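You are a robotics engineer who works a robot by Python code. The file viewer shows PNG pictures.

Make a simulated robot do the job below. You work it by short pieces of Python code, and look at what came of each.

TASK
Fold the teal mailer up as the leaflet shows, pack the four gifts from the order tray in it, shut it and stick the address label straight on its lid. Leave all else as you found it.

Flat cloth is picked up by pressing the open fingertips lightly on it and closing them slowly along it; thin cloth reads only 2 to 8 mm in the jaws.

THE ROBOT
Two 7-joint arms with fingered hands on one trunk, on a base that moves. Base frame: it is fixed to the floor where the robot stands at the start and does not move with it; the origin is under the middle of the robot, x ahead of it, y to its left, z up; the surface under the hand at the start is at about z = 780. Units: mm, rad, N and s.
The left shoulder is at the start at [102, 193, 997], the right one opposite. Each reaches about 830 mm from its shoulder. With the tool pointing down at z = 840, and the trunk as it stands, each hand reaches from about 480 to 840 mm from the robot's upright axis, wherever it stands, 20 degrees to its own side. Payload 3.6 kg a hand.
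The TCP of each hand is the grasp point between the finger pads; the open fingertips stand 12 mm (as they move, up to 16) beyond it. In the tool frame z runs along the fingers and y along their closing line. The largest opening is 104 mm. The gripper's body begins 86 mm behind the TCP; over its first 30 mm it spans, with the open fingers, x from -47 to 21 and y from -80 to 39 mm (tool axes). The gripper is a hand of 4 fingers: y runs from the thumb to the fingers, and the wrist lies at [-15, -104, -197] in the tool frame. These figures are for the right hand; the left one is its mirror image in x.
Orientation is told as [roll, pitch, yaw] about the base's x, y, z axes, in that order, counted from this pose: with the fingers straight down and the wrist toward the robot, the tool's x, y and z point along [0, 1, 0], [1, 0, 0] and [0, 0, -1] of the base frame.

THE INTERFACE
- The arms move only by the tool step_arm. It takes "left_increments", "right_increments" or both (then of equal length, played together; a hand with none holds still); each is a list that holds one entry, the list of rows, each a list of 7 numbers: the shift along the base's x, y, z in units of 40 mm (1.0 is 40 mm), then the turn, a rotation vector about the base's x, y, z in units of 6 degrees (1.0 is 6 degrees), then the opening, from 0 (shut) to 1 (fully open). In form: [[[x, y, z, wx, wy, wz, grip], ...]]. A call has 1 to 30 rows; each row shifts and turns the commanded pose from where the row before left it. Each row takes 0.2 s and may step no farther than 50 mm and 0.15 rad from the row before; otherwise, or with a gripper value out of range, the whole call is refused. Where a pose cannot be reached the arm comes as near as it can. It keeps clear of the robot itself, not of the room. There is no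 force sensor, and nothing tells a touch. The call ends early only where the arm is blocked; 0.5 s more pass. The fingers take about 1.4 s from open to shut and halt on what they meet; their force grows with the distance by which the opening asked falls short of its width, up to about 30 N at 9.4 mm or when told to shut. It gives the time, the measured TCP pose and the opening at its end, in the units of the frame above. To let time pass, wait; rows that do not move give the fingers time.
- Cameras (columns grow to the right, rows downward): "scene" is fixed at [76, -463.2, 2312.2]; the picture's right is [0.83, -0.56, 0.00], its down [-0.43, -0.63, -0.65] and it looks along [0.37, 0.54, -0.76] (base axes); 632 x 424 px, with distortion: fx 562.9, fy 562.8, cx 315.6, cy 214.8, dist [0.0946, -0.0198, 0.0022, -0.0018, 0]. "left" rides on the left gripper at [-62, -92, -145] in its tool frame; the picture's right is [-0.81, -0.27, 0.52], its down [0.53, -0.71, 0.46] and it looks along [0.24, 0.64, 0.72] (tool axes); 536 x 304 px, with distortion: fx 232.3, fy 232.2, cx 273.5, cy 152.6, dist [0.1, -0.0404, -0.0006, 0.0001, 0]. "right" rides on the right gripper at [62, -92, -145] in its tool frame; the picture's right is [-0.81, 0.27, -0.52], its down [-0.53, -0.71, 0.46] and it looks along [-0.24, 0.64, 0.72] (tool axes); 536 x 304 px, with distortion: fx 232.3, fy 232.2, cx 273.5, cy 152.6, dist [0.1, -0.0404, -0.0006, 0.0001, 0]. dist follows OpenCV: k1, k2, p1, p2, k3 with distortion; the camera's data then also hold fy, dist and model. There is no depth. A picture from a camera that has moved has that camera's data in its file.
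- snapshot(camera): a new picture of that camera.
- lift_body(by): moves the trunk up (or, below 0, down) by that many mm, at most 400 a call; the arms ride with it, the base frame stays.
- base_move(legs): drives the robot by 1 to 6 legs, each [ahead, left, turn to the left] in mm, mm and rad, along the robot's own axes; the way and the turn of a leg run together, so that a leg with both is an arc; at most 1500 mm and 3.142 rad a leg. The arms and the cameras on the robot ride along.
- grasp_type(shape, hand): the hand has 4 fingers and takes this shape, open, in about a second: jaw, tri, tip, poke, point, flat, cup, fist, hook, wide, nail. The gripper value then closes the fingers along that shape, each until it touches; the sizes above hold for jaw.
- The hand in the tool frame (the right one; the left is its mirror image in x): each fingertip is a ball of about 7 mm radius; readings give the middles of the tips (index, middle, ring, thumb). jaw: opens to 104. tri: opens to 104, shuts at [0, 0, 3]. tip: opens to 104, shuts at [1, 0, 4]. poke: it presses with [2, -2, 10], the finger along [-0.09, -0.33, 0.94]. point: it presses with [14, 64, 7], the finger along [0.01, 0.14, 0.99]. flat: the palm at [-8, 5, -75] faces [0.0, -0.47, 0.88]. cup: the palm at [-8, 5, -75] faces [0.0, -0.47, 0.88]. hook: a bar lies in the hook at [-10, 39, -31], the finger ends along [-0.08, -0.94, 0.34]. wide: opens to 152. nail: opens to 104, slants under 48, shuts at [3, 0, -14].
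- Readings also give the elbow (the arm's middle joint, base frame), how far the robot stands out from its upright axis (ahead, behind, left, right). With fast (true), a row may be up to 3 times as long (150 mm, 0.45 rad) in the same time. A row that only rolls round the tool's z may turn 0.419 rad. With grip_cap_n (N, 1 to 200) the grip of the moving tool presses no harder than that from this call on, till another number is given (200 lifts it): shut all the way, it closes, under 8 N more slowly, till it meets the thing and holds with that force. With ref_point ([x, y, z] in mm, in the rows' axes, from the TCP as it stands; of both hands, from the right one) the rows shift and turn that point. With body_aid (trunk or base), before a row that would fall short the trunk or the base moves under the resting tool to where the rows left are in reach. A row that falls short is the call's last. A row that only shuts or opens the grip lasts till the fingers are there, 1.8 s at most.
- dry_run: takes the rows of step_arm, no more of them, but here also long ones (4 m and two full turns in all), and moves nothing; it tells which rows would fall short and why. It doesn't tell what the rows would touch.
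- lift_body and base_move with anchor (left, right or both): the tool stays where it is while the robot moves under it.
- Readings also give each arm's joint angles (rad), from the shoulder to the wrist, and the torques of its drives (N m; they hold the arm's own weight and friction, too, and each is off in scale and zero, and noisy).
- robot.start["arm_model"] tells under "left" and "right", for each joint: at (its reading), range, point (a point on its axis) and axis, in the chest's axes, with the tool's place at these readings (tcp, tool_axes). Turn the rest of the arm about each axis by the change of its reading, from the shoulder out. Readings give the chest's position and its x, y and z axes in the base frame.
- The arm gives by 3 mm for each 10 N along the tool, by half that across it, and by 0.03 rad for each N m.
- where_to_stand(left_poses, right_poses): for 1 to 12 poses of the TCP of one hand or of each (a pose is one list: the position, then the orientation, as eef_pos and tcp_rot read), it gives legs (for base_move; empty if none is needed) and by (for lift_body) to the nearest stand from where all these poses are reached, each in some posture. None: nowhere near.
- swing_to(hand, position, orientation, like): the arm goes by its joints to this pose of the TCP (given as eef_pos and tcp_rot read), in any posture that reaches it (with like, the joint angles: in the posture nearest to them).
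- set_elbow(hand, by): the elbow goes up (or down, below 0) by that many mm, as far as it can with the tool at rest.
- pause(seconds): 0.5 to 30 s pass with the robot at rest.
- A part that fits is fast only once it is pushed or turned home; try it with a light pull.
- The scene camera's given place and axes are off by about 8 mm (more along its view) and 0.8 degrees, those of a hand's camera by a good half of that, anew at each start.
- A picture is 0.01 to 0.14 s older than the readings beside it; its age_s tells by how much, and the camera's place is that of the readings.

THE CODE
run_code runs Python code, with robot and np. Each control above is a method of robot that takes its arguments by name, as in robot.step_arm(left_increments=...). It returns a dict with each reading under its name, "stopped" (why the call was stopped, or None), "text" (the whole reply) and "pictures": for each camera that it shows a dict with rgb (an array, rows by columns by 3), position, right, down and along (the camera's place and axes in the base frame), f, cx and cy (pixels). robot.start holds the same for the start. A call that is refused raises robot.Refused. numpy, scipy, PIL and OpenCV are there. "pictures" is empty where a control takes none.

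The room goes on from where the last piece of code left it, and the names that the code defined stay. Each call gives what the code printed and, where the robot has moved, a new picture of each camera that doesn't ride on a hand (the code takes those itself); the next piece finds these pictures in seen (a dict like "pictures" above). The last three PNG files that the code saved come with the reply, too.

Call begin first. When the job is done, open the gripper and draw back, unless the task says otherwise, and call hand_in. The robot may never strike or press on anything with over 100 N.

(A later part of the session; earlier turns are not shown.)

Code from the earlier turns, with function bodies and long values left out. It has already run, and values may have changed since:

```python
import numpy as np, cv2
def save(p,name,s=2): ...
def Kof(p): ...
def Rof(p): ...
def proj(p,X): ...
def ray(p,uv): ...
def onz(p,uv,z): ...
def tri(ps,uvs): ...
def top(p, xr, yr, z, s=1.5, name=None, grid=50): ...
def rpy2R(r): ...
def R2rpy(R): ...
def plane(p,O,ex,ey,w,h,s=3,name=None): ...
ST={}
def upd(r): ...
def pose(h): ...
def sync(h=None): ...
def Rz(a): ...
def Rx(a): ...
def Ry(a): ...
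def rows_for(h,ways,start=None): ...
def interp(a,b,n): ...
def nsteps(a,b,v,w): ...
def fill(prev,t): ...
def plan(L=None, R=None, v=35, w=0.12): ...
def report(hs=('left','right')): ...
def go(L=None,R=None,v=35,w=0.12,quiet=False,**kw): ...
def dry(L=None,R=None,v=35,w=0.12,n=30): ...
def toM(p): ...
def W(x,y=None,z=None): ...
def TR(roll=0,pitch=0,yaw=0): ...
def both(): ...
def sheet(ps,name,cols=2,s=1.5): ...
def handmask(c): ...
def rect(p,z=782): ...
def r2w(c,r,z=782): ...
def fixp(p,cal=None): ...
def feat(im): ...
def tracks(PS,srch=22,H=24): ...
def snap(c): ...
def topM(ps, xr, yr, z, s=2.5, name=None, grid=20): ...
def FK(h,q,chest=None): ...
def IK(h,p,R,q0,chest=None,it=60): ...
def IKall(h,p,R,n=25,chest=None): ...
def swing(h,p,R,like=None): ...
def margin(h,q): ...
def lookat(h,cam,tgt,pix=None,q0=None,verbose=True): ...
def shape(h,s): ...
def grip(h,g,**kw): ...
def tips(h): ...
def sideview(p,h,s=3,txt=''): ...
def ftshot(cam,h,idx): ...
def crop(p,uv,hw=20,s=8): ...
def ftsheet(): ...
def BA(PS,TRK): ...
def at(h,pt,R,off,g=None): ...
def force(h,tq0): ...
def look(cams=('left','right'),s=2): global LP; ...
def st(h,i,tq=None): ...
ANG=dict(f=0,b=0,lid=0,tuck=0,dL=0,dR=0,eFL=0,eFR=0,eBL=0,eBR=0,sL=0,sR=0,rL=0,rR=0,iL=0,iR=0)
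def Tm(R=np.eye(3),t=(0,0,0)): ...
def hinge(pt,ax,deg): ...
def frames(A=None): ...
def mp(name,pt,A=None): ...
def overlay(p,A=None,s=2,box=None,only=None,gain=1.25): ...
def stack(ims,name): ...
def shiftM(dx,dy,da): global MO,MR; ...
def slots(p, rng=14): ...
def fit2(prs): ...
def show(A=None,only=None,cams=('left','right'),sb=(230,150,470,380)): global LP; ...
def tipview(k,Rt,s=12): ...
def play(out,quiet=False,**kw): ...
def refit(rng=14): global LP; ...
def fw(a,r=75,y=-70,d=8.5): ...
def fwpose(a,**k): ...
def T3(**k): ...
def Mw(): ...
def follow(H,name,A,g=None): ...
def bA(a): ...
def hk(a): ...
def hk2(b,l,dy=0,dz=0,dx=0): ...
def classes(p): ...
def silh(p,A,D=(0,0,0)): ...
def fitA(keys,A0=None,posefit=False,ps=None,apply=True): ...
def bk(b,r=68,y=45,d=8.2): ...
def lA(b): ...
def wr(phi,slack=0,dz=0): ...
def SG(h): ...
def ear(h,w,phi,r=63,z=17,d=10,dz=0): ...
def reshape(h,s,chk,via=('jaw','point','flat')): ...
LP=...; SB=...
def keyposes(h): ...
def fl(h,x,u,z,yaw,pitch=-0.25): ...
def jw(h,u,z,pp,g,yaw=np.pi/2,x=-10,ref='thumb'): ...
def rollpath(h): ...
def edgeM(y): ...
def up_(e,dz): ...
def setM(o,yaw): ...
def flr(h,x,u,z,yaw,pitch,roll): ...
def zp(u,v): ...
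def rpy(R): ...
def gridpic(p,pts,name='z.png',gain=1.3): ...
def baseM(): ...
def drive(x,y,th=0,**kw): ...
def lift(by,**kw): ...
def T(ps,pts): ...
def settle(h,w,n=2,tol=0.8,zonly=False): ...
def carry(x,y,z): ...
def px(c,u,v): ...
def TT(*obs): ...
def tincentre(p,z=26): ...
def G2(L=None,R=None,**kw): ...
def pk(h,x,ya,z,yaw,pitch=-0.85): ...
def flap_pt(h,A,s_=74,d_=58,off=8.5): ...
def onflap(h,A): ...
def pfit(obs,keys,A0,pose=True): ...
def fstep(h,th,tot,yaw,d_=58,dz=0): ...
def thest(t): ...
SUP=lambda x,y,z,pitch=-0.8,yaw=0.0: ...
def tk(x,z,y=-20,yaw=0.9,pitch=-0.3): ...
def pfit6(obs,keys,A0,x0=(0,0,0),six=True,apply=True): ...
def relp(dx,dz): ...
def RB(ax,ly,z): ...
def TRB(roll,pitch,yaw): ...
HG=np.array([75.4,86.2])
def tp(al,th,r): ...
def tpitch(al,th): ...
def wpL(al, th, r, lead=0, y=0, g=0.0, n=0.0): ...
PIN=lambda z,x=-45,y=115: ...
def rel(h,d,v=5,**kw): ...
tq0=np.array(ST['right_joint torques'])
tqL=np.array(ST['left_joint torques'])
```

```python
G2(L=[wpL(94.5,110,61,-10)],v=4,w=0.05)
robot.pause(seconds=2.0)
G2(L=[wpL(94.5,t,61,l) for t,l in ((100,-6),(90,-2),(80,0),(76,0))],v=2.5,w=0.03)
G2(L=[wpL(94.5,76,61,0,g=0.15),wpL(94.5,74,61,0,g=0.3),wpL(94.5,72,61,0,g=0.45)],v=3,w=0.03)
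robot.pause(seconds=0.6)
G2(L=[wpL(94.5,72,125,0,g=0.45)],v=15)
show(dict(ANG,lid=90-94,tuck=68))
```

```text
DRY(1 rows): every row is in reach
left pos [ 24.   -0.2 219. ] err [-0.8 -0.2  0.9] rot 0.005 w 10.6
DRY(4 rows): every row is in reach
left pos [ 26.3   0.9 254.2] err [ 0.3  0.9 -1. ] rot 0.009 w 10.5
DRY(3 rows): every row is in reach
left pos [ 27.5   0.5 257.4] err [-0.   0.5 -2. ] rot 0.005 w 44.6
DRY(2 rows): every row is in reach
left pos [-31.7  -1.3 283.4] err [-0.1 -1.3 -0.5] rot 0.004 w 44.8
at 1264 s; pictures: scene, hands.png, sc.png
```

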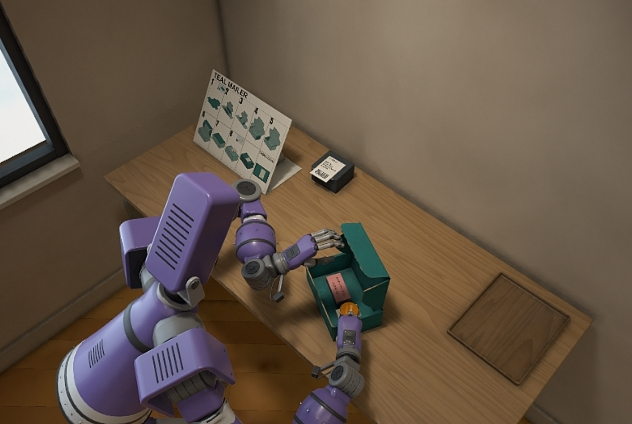

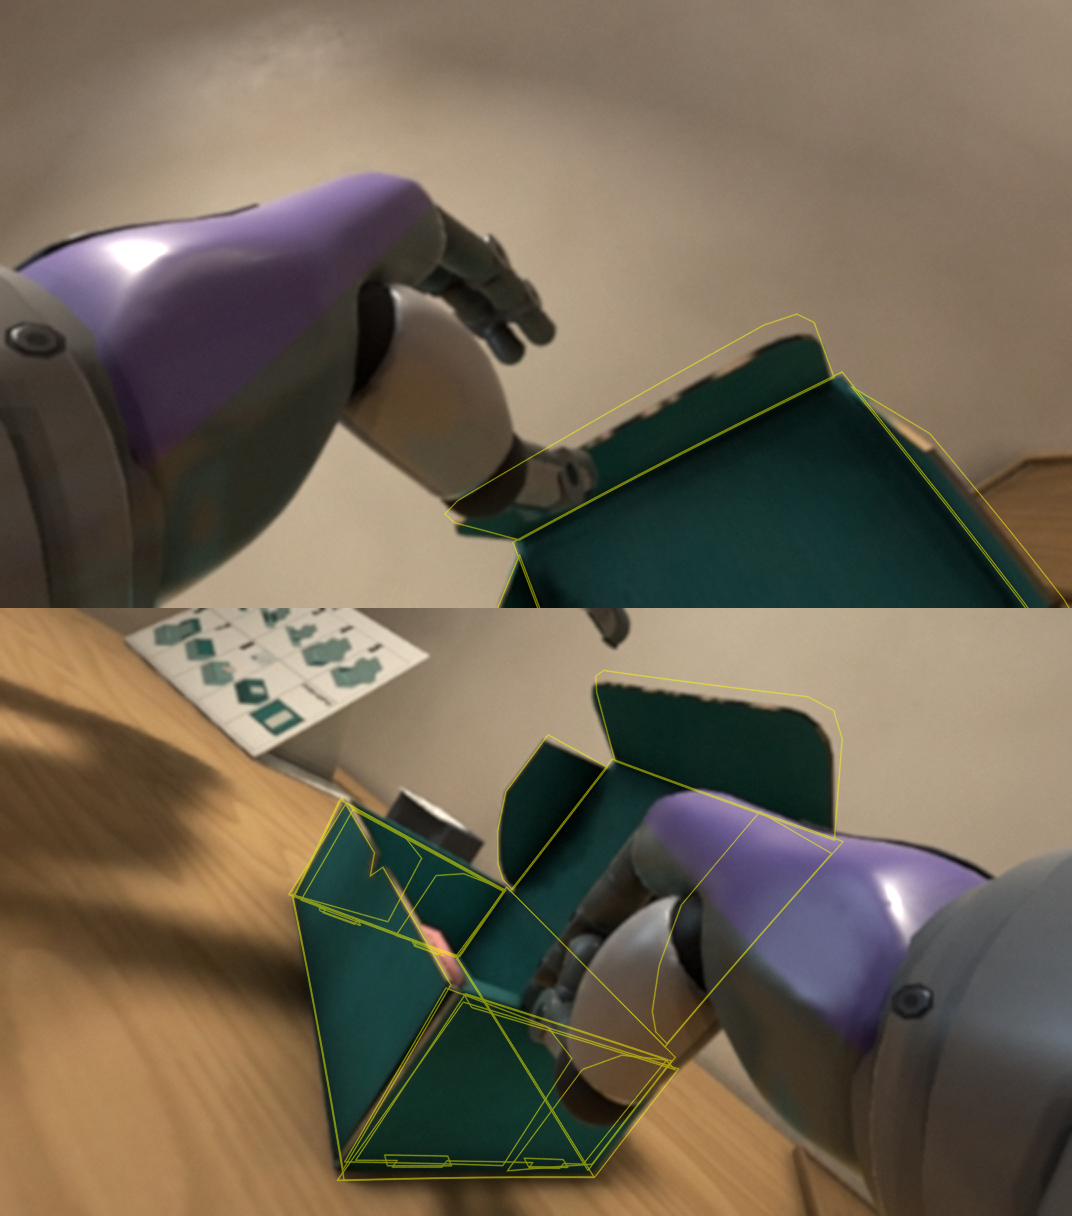

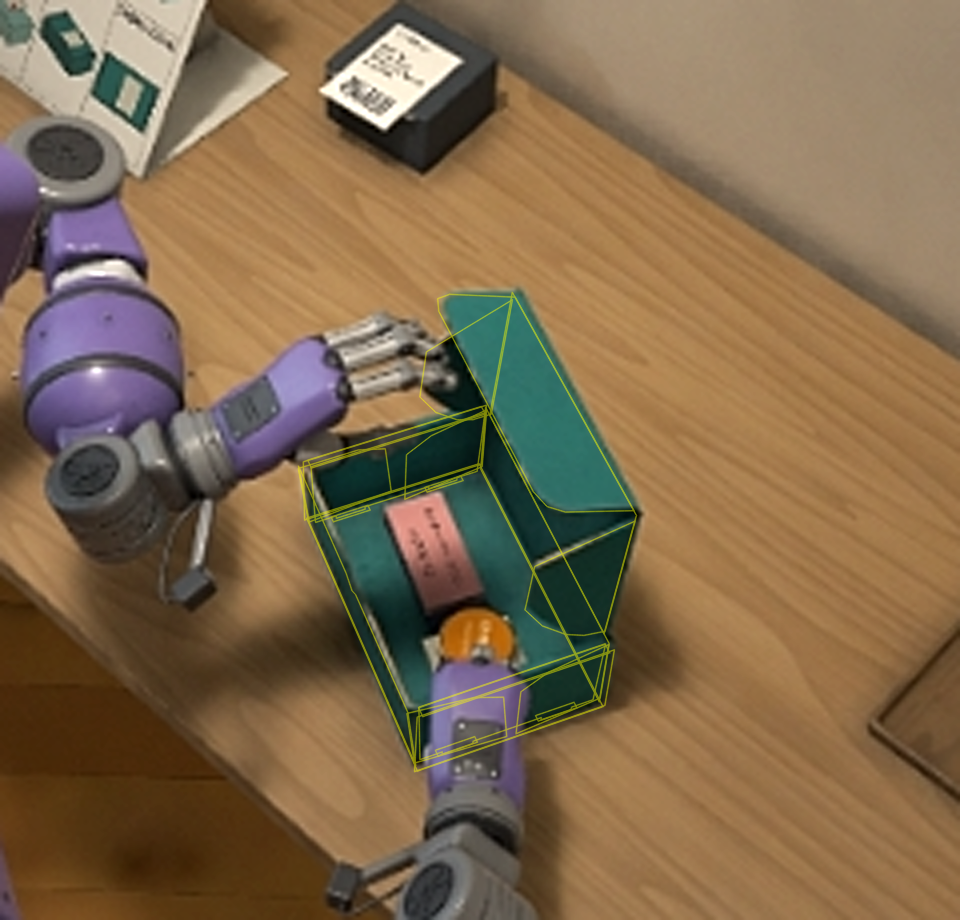

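```python
ANG.update(lid=-4,tuck=74)
rel('right',(0,-1.5,-3.0)); print('pin',tips('right')[0].round(1),force('right',tq0).round(1))
def lidpt(al,s,n):
    a=np.radians(al); return HG+s*np.array([-np.cos(a),np.sin(a)])+n*np.array([np.sin(a),np.cos(a)])
Y0=-45
def fing(al,s,pitch,g,n=8.4,y=None):
    P=lidpt(al,s,n); y=Y0 if y is None else y
    return at('left',(P[0],y,P[1]),TR(0,pitch,0),(0,7+52*g,3.5),g)
grip('left',1.0,grip_cap_n=200)
pre=[(W(-30,-10,350),TR(0,-0.8,0),1.0),at('left',(112,Y0,330),TR(0,0.05,0),(0,59,3.5),1.0),fing(94,135,0.1,1.0,n=26)]
test=[fing(a,135-(94-a)*0.2,0.1-(94-a)*0.003,1.0) for a in (94,80,65,45)]
print(dry(L=pre+test))
```

```text
pin [ -40.4 -112.6   89.8] [-1.6 -2.5 -7.9]
DRY(22 rows): every row is in reach
True
at 1271 s; pictures: scene
```

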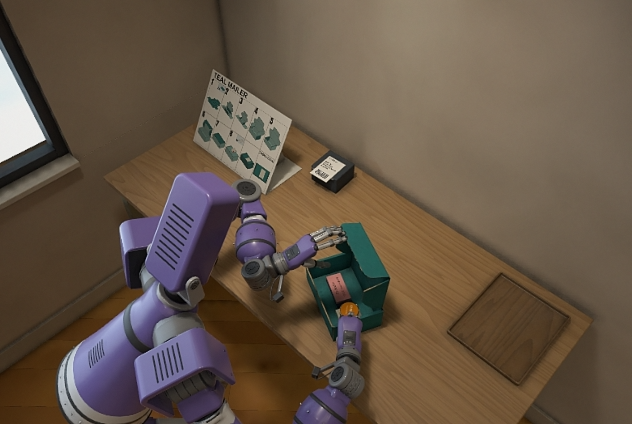

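```python
rel('right',(0,0,14),v=5)
G2(L=pre[:2],v=25)
show(ANG)
```

```text
DRY(10 rows): every row is in reach
left pos [ 52.6 -44.9 335.7] err [-0.7  0.1 -0.7] rot 0.005 w 96.5
at 1280 s; pictures: scene, hands.png, sc.png
```

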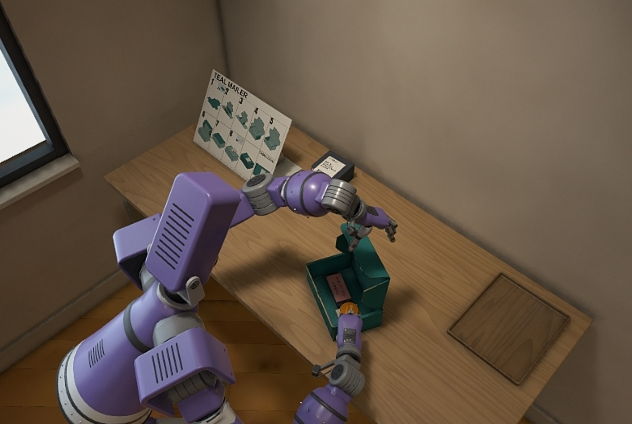

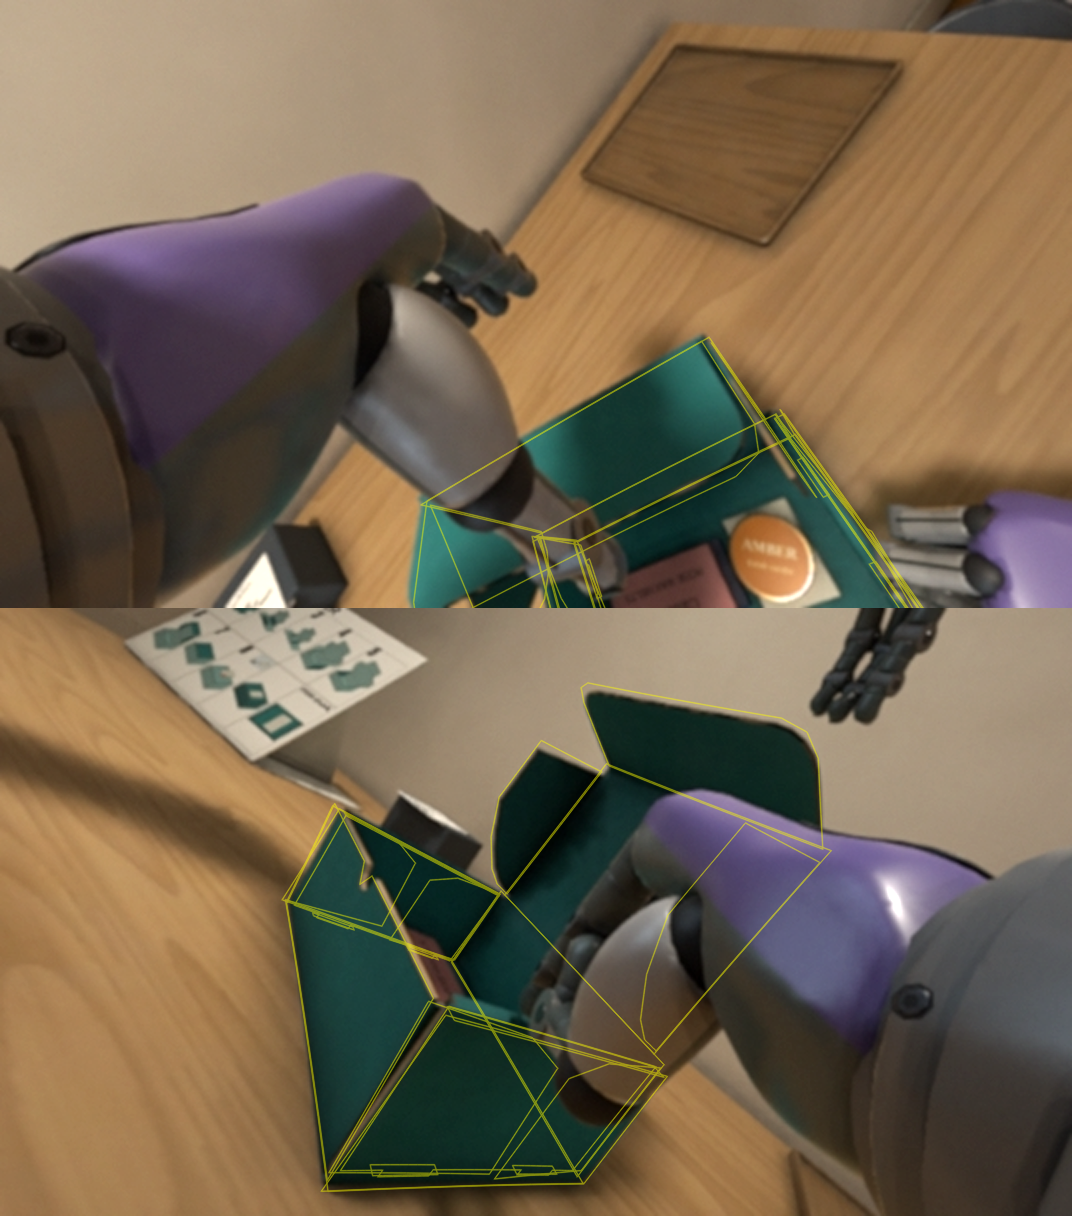

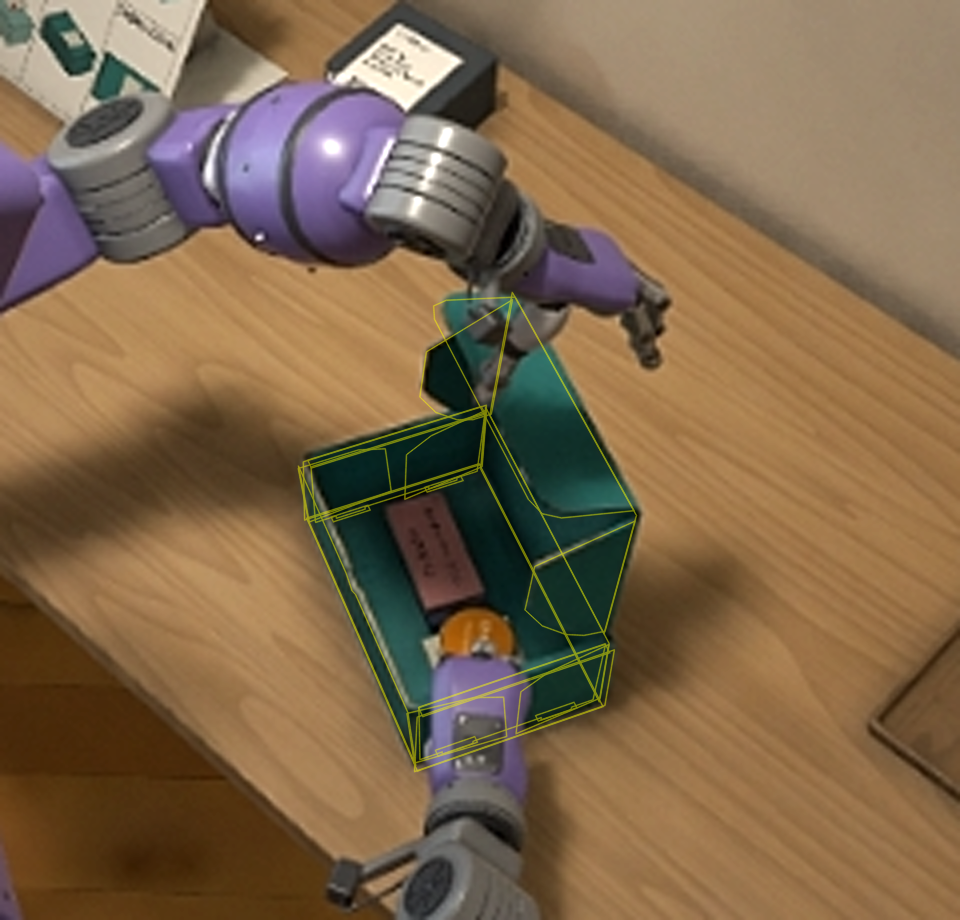

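```python
from PIL import Image, ImageDraw
def crop(p,box,s,name,step=10,A=None):
    x0,y0,x1,y1=box
    im=Image.fromarray(p['rgb']).crop(box).resize(((x1-x0)*s,(y1-y0)*s),Image.BICUBIC)
    a=np.array(im).astype(float); a=(255*(a/255)**0.7).astype(np.uint8); im=Image.fromarray(a)
    d=ImageDraw.Draw(im)
    for x in range((x0//step+1)*step,x1,step):
        d.line([((x-x0+.5)*s,0),((x-x0+.5)*s,8)],fill='yellow'); d.text(((x-x0+.5)*s-8,10),str(x),fill='yellow')
    for y in range((y0//step+1)*step,y1,step):
        d.line([(0,(y-y0+.5)*s),(8,(y-y0+.5)*s)],fill='yellow'); d.text((10,(y-y0+.5)*s-5),str(y),fill='yellow')
    im.save(name); return im
crop(LP['right'],(130,85,345,304),5,'a.png')
crop(LP['scene'],(295,215,400,350),8,'b.png')
```

```text
at 1280 s; pictures: a.png, b.png
```

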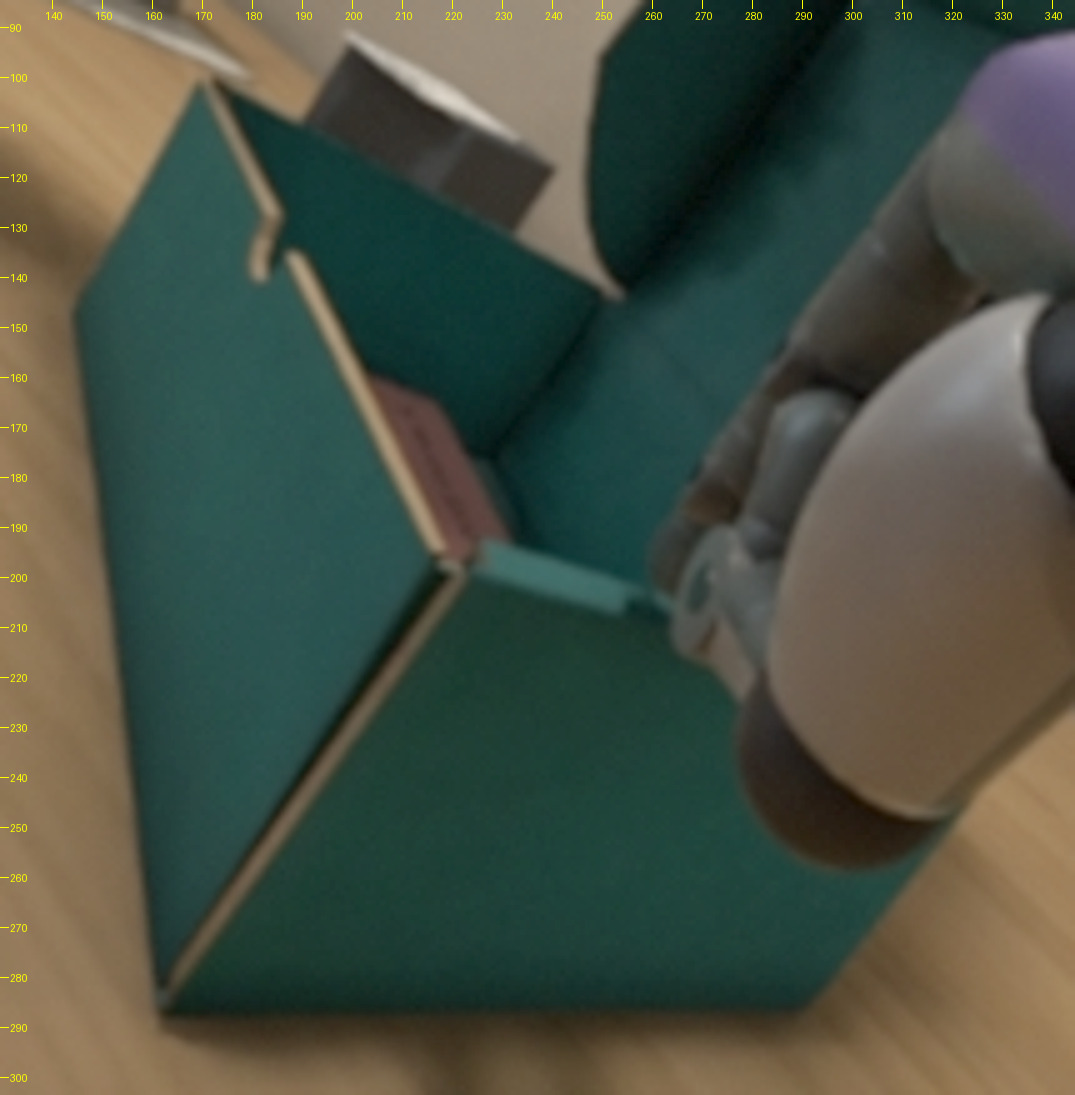

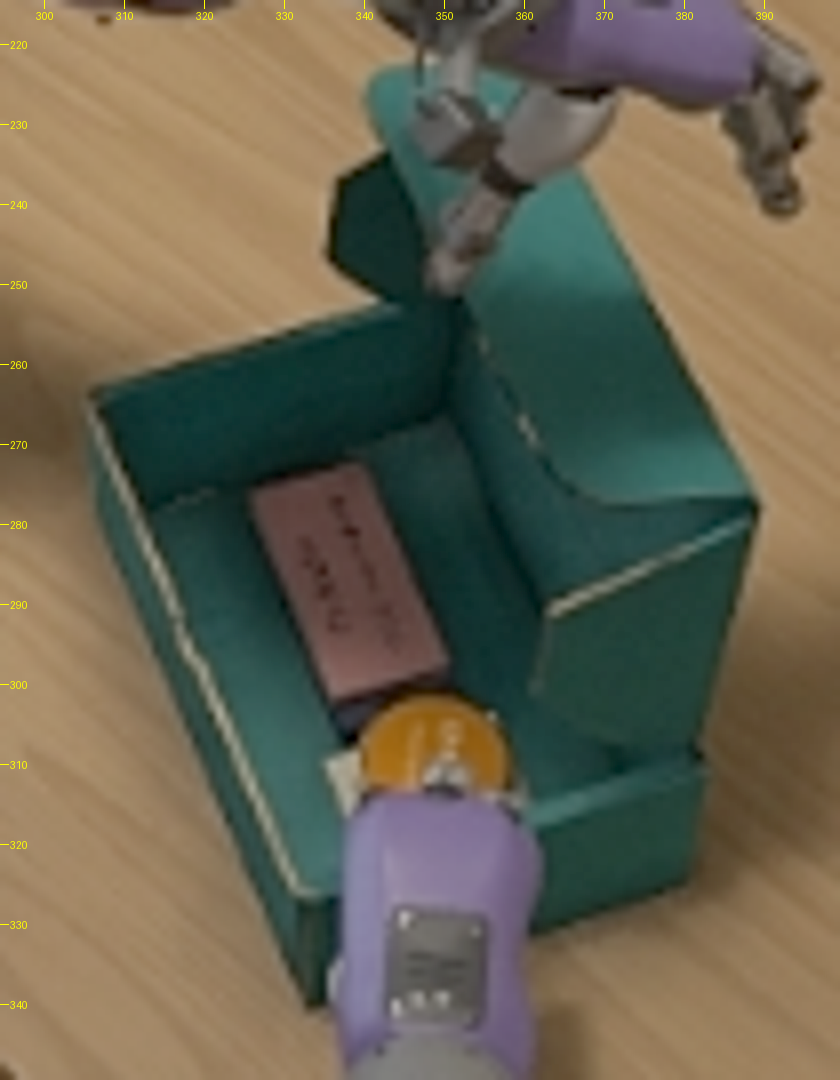

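```python
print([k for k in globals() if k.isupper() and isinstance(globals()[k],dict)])
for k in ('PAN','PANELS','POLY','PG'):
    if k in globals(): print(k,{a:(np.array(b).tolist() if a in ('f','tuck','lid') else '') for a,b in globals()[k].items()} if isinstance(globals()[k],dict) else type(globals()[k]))
dr=lambda u,v:('r',(2*(u+.25),608+2*(v+.25)))
dl=lambda u,v:('l',(2*(u+.25),2*(v+.25)))
ds=lambda u,v:('s',(4*(u-SB[0]+.375),4*(v-SB[1]+.375)))
print(SB)
```

```text
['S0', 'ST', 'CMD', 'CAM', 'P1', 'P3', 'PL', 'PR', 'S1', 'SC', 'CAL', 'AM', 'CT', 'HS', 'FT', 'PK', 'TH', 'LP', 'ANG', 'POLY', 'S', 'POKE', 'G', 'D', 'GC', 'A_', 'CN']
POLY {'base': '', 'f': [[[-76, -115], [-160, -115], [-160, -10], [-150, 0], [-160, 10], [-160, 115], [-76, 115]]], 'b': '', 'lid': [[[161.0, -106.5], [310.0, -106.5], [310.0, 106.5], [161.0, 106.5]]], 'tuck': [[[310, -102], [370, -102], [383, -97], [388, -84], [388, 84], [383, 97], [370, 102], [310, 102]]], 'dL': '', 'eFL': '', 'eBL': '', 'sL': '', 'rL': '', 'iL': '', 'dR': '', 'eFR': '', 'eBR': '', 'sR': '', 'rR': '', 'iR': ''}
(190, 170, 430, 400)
at 1280 s; pictures: none, as the robot has not moved
```

```python
obs=[dr(170.7,100.8)+(('f',(-160,115)),),dr(217.5,195)+(('f',(-160,-115)),),dr(161.5,287.5)+((-76,-120.7,0),),dr(290.5,286.5)+((76,-120.7,0),),dr(144.3,147)+((-77,116,0),),
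     dr(184.3,127.3)+(('f',(-160,10)),),dr(188.3,135.3)+(('f',(-160,-10)),)]
print(pfit6(obs,['f'],ANG,six=False,apply=False))
obs2=obs+[ds(305.8,264)+(('f',(-160,115)),),ds(332,325.8)+(('f',(-160,-115)),),ds(333,340.5)+((-76,-120.7,0),),ds(380.5,324.8)+((76,-120.7,0),),ds(389.3,277.5)+(('lid',(310,-106.5)),)]
print(pfit6(obs2,['f','lid'],ANG,six=False,apply=False))
print(mp('f',(-160,0),dict(ANG,f=85)), tips('right')[0])
```

```text
pose [2.612, 3.281, -0.016, 0.0, 0.0, 0.0] {'f': 85.9} res [2.2 3.4 1.4 1.4 0.4 1.3 1.9]
{'f': 85.9}
pose [2.727, 3.653, -0.016, -0.0, 0.0, 0.0] {'f': 85.9, 'lid': -4.8} res [2.2 3.7 1.1 1.3 0.3 1.4 2.  0.2 0.2 1.  1.2 0.1]
{'f': 85.9, 'lid': -4.8}
[-82.62   0.    85.24] [ -42.25 -116.83   97.56]
at 1280 s; pictures: none, as the robot has not moved
```

```python
ANG.update(pfit6(obs2,['f','lid'],ANG,six=False,apply=True))
t_=tips('right')[0]; print(t_)
rel('right',(-43-t_[0],-118-t_[1],0))
tq0=np.array(ST['right_joint torques'])
for dz in (-5,-3,-2,-2):
    rel('right',(0,0,dz)); print(tips('right')[0].round(1),force('right',tq0).round(1))
G2(L=[fing(95,135,0.1,1.0,n=26)],v=20)
G2(L=[fing(a,135-(94-a)*0.2,0.1-(94-a)*0.003,1.0) for a in (95,90,84,78,72)],v=6,w=0.05)
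show(dict(ANG,lid=18,tuck=76))
```

```text
pose [2.727, 3.653, -0.016, -0.0, 0.0, 0.0] {'f': 85.9, 'lid': -4.8} res [2.2 3.7 1.1 1.3 0.3 1.4 2.  0.2 0.2 1.  1.2 0.1]
M: [679.25 275.98 781.  ] -0.2500242869152964
[ -43.06 -121.18   97.56]
[ -43.6 -115.5   92.4] [1.4 0.7 0. ]
[ -44.5 -116.7   90.4] [ 0.6  0.1 -2.2]
[ -44.2 -118.4   90.8] [ 0.7  0.5 -5.1]
[ -44.2 -118.    90.3] [ 0.7  0.5 -7.4]
DRY(3 rows): every row is in reach
left pos [ 55.9 -45.2 225.1] err [ 1.1 -0.2 -2.7] rot 0.003 w 96.5
DRY(5 rows): every row is in reach
left pos [-15.5 -45.3 217.5] err [ 0.3 -0.3 -1. ] rot 0.005 w 96.4
at 1295 s; pictures: scene, hands.png, sc.png
```

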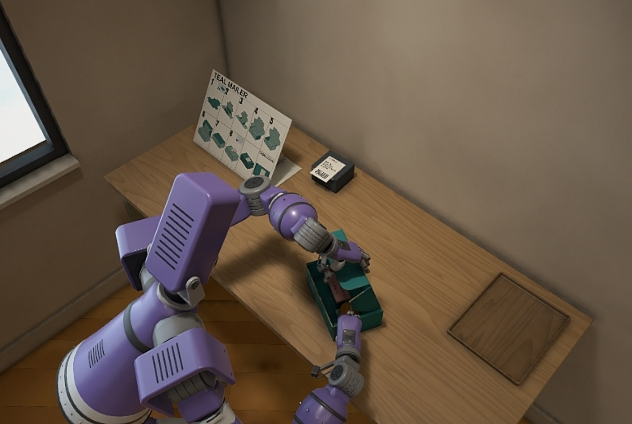

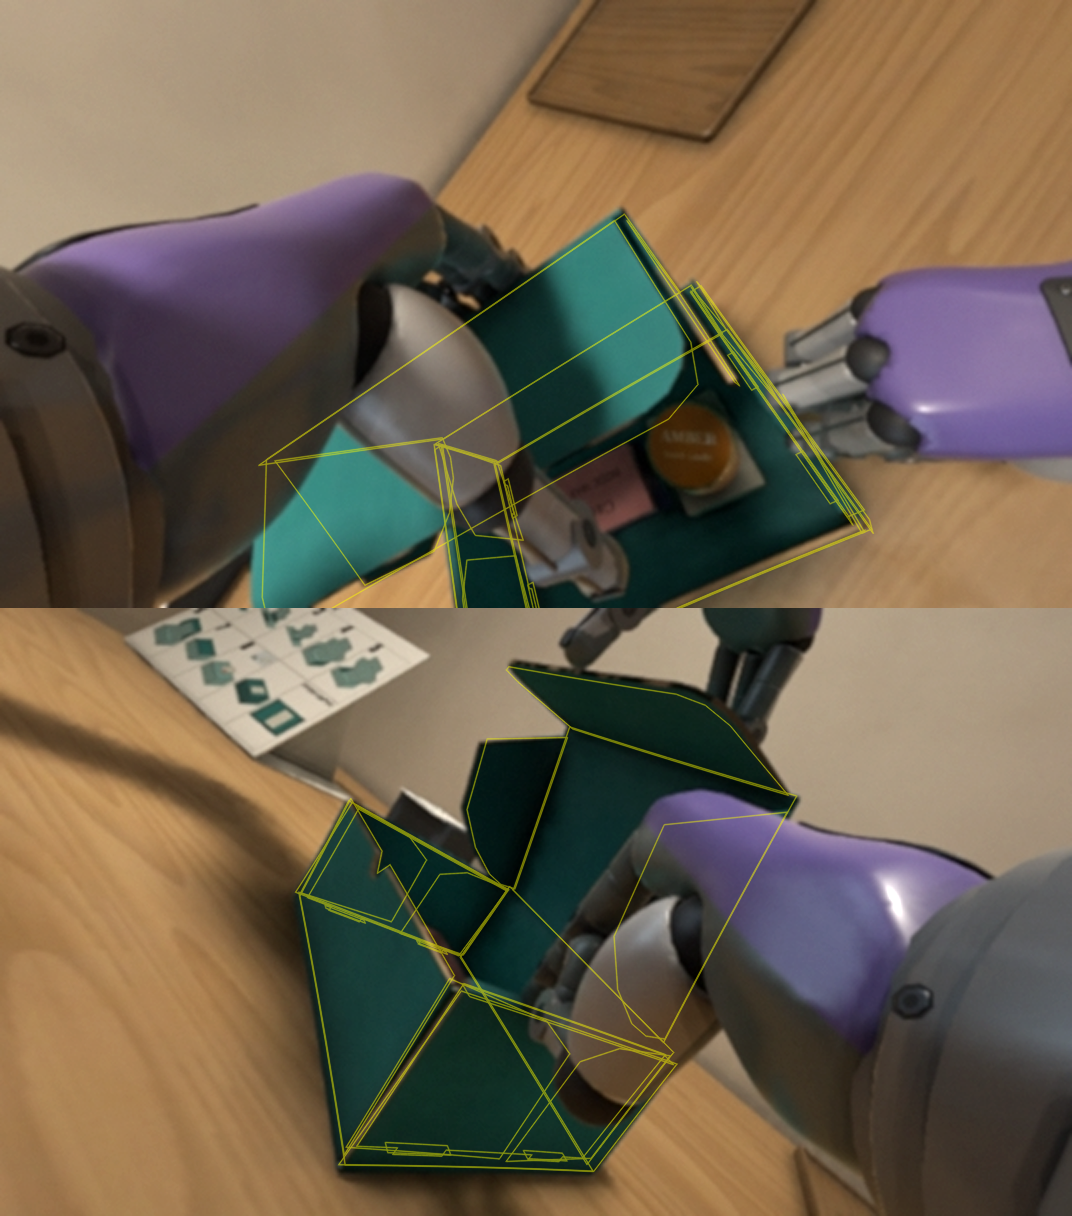

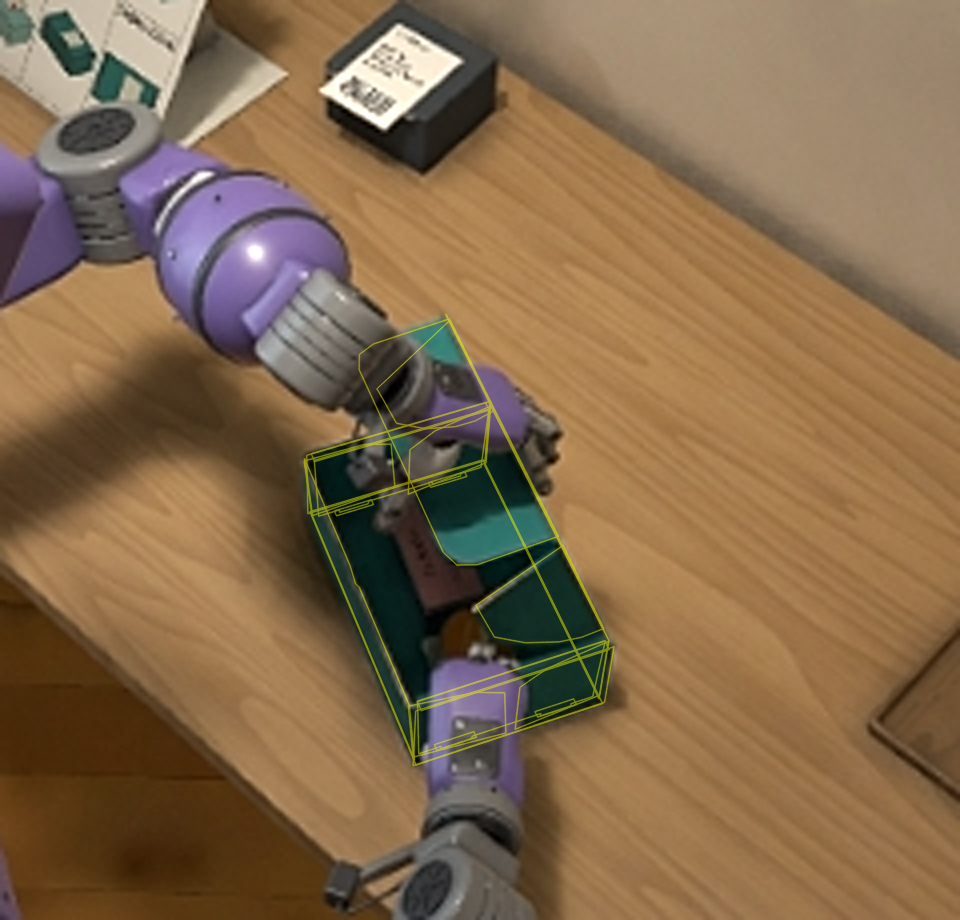

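```python
G2(L=[fing(a,135-(94-a)*0.2,0.1-(94-a)*0.003,1.0) for a in (66,60,53,46)],v=6,w=0.05)
print(tips('left').round(1),tips('right')[0].round(1),force('right',tq0).round(1))
show(dict(ANG,lid=44,tuck=76))
```

```text
DRY(4 rows): every row is in reach
left pos [-63.9 -46.2 182.3] err [ 0.9 -1.2 -0.8] rot 0.006 w 94.0
[[ -10.   -51.3  181.5]
 [  -4.7  -35.1  180.8]
 [  -4.2  -19.3  185.1]
 [-122.6  -45.9  178.7]] [ -41.2 -116.4   89.9] [-0.6 -0.3 -5.5]
at 1303 s; pictures: scene, hands.png, sc.png
```

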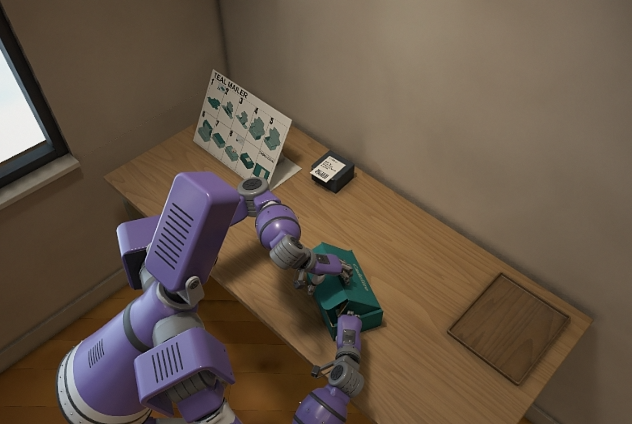

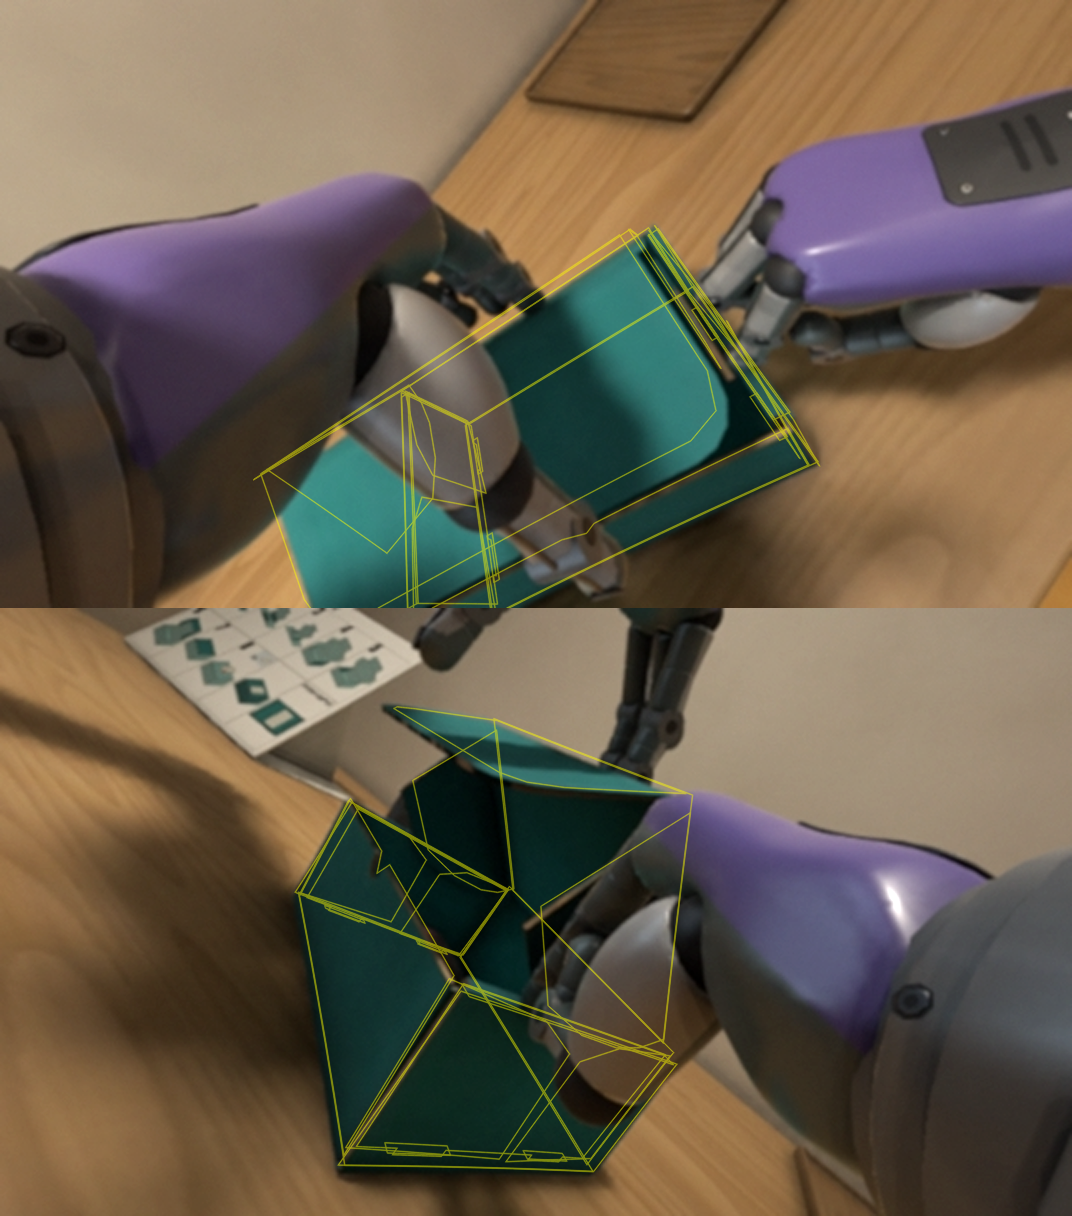

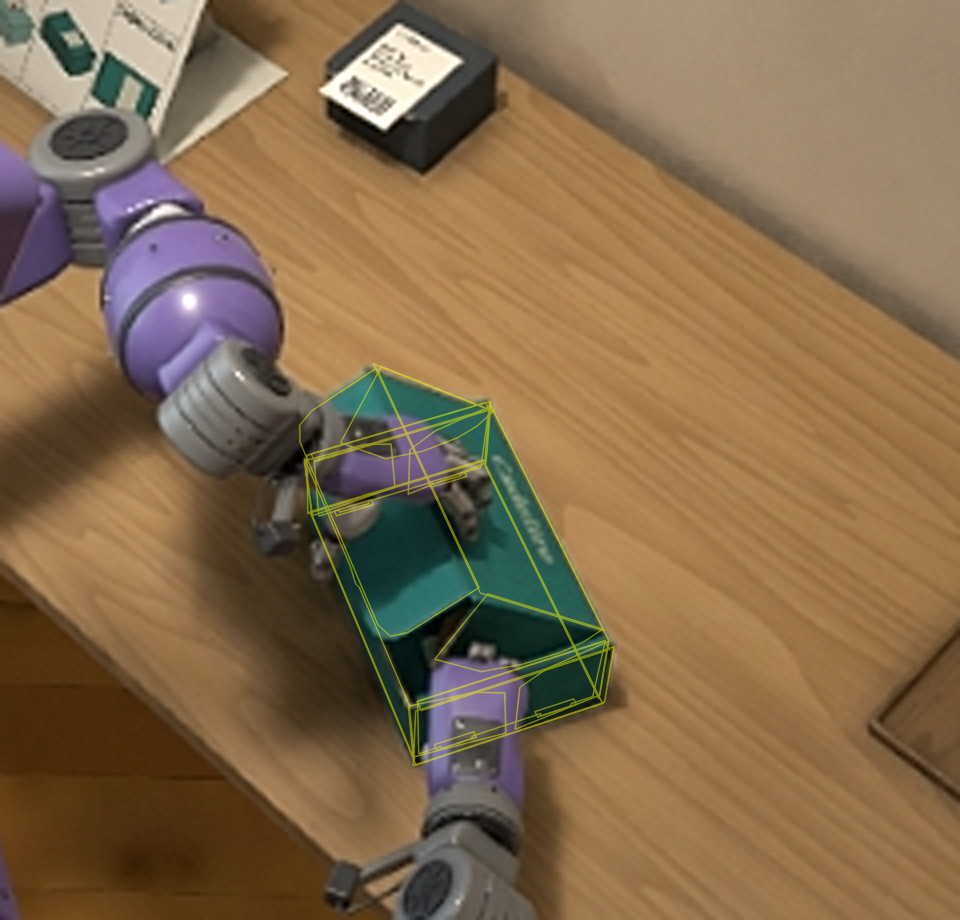

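```python
def clamp(al,th,r=50,s=125,nT=8.4,nF=8.4):
    b_=np.radians(al-th); T=tp(al,th,r)+nT*np.array([np.sin(b_),np.cos(b_)])
    Fp=lidpt(al,s,nF); d=Fp-T; L_=np.linalg.norm(d); pitch=-np.arctan2(d[1],d[0]); g=(L_/2-7)/52
    m=(T+Fp)/2
    return at('left',(m[0],Y0,m[1]),TR(0,pitch,0),(0,0,3.3),float(g))
def est():
    t=tips('left'); F_=t[:3][:,[0,2]]-HG; T=t[3][[0,2]]
    al=min(np.degrees(np.arctan2(f[1],-f[0])-np.arcsin(8.4/np.linalg.norm(f))) for f in F_)
    C=lidpt(al,149,0); d=T-C; ang=np.degrees(np.arctan2(d[1],-d[0])-np.arcsin(8.4/np.linalg.norm(d)))
    th=al-ang; print('al %.1f th %.1f r %.0f tip'%(al,th,np.linalg.norm(d)),tp(al,th,78).round(1),'thumb',T.round(1)); return al,th
for a,t in ((45,66),(45,80),(42,100),(30,103),(22,103)):
    w_=clamp(a,t); print(a,t,toM(w_[0]).round(1),np.round(rpy(w_[1]),2),round(w_[2],2))
G2(L=[fing(46,125,-0.02,0.85),clamp(45,62)],v=6,w=0.05); est()
G2(L=[clamp(45-(t-62)*0.1,t) for t in (68,74,80,86,92,98)],v=3,w=0.04); al,th=est()
print(tips('right')[0].round(1),force('right',tq0).round(1))
show(dict(ANG,lid=90-al,tuck=th))
```

```text
45 66 [-43.3 -45.  184.3] [ 0.    0.01 -0.25] 0.56
45 80 [-41.9 -45.  178.4] [ 0.   -0.16 -0.25] 0.53
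42 100 [-41.9 -45.  165. ] [ 0.   -0.46 -0.25] 0.48
30 103 [-54.6 -45.  138.2] [-0.   -0.71 -0.25] 0.47
22 103 [-60.6 -45.  119.6] [ 0.   -0.85 -0.25] 0.47
DRY(2 rows): every row is in reach
left pos [-44.  -45.4 185.9] err [-0.6 -0.4 -0.1] rot 0.004 w 79.0
al 49.0 th 68.3 r 63 tip [-96.  172.7] thumb [-84.1 185.8]
DRY(6 rows): every row is in reach
left pos [-43.3 -45.6 163.9] err [-0.  -0.6 -0.5] rot 0.005 w 43.1
al 39.4 th 99.5 r 42 tip [-78.7 113.1] thumb [-67.8 148.9]
[ -41.3 -116.2   89.9] [-0.2  0.2 -5.6]
at 1312 s; pictures: scene, hands.png, sc.png
```

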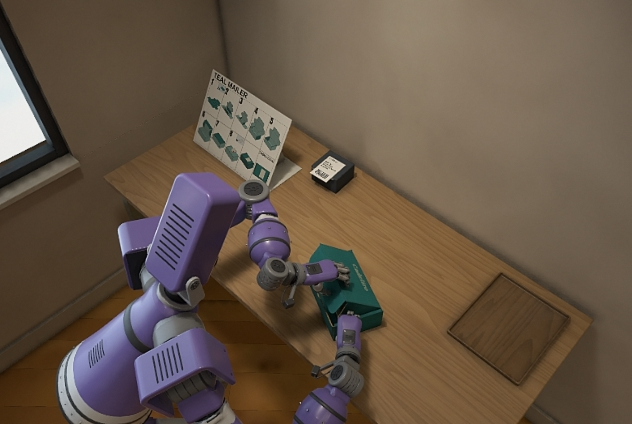

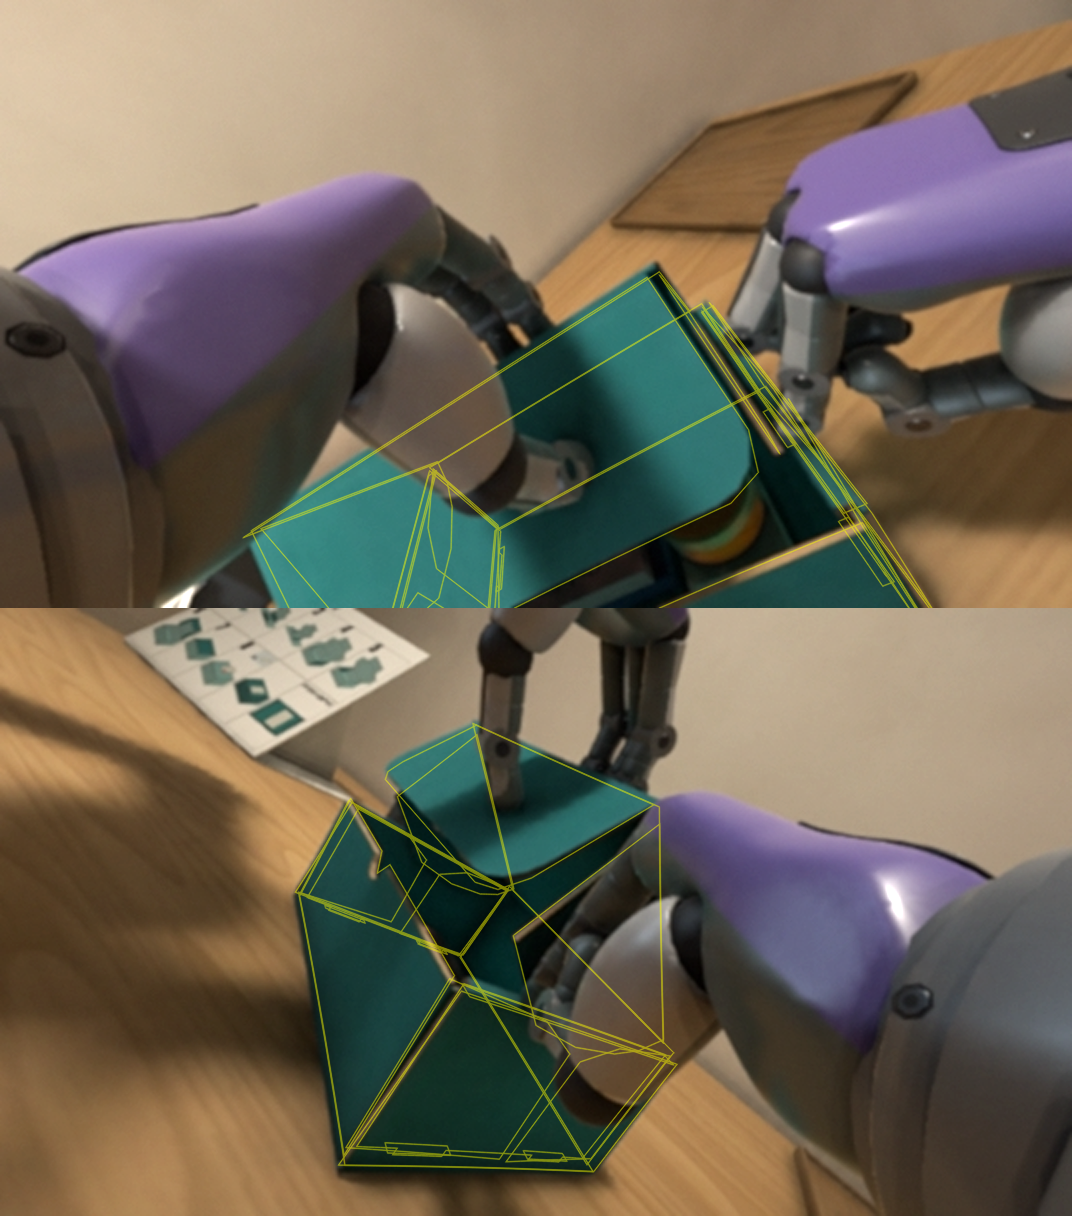

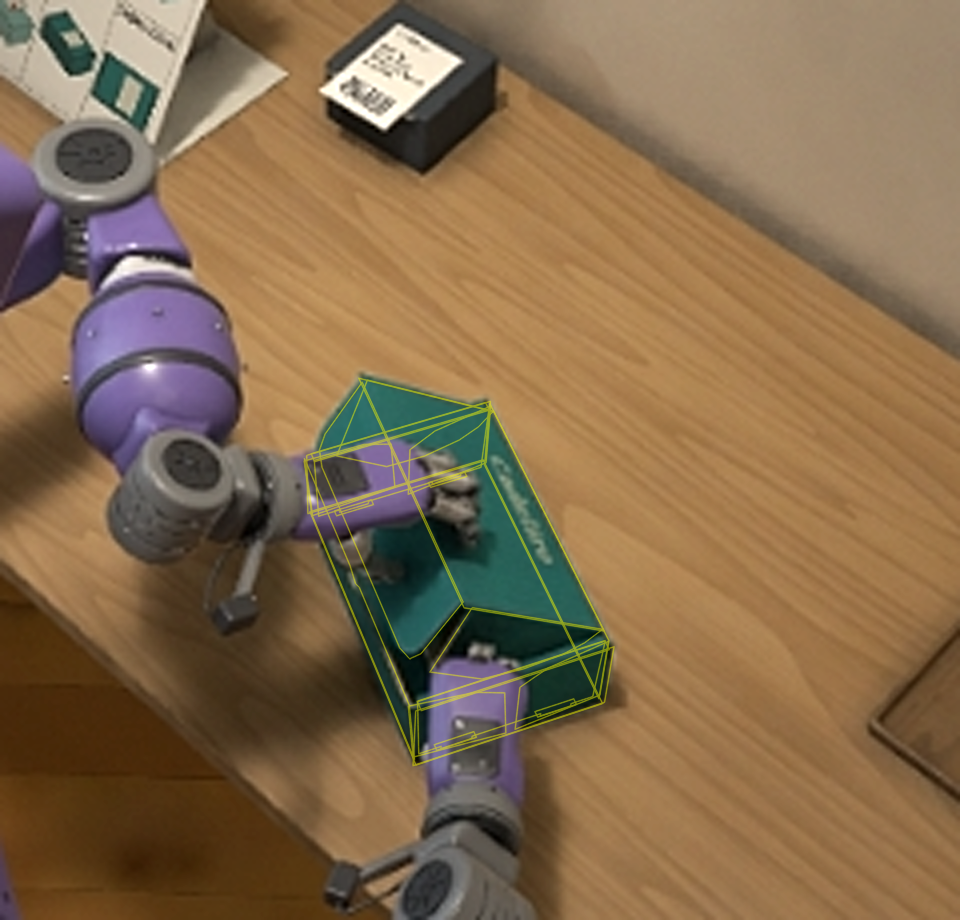

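```python
G2(L=[clamp(a,t) for a,t in ((39,100),(36,101.5),(33.5,102.5))],v=3,w=0.04); al,th=est()
print(tips('right')[0].round(1),force('right',tq0).round(1))
show(dict(ANG,lid=90-al,tuck=th),only=['f','tuck','lid'])
crop(LP['right'],(160,60,340,220),6,'a.png')
```

```text
DRY(3 rows): every row is in reach
left pos [-52.3 -45.7 145.6] err [-0.9 -0.7 -0.5] rot 0.001 w 49.1
al 32.5 th 100.7 r 49 tip [-79.2  93.9] thumb [-76.  124.5]
[ -41.5 -116.3   89.9] [-0.7 -0.  -5.2]
at 1314 s; pictures: scene, hands.png, sc.png, a.png
```

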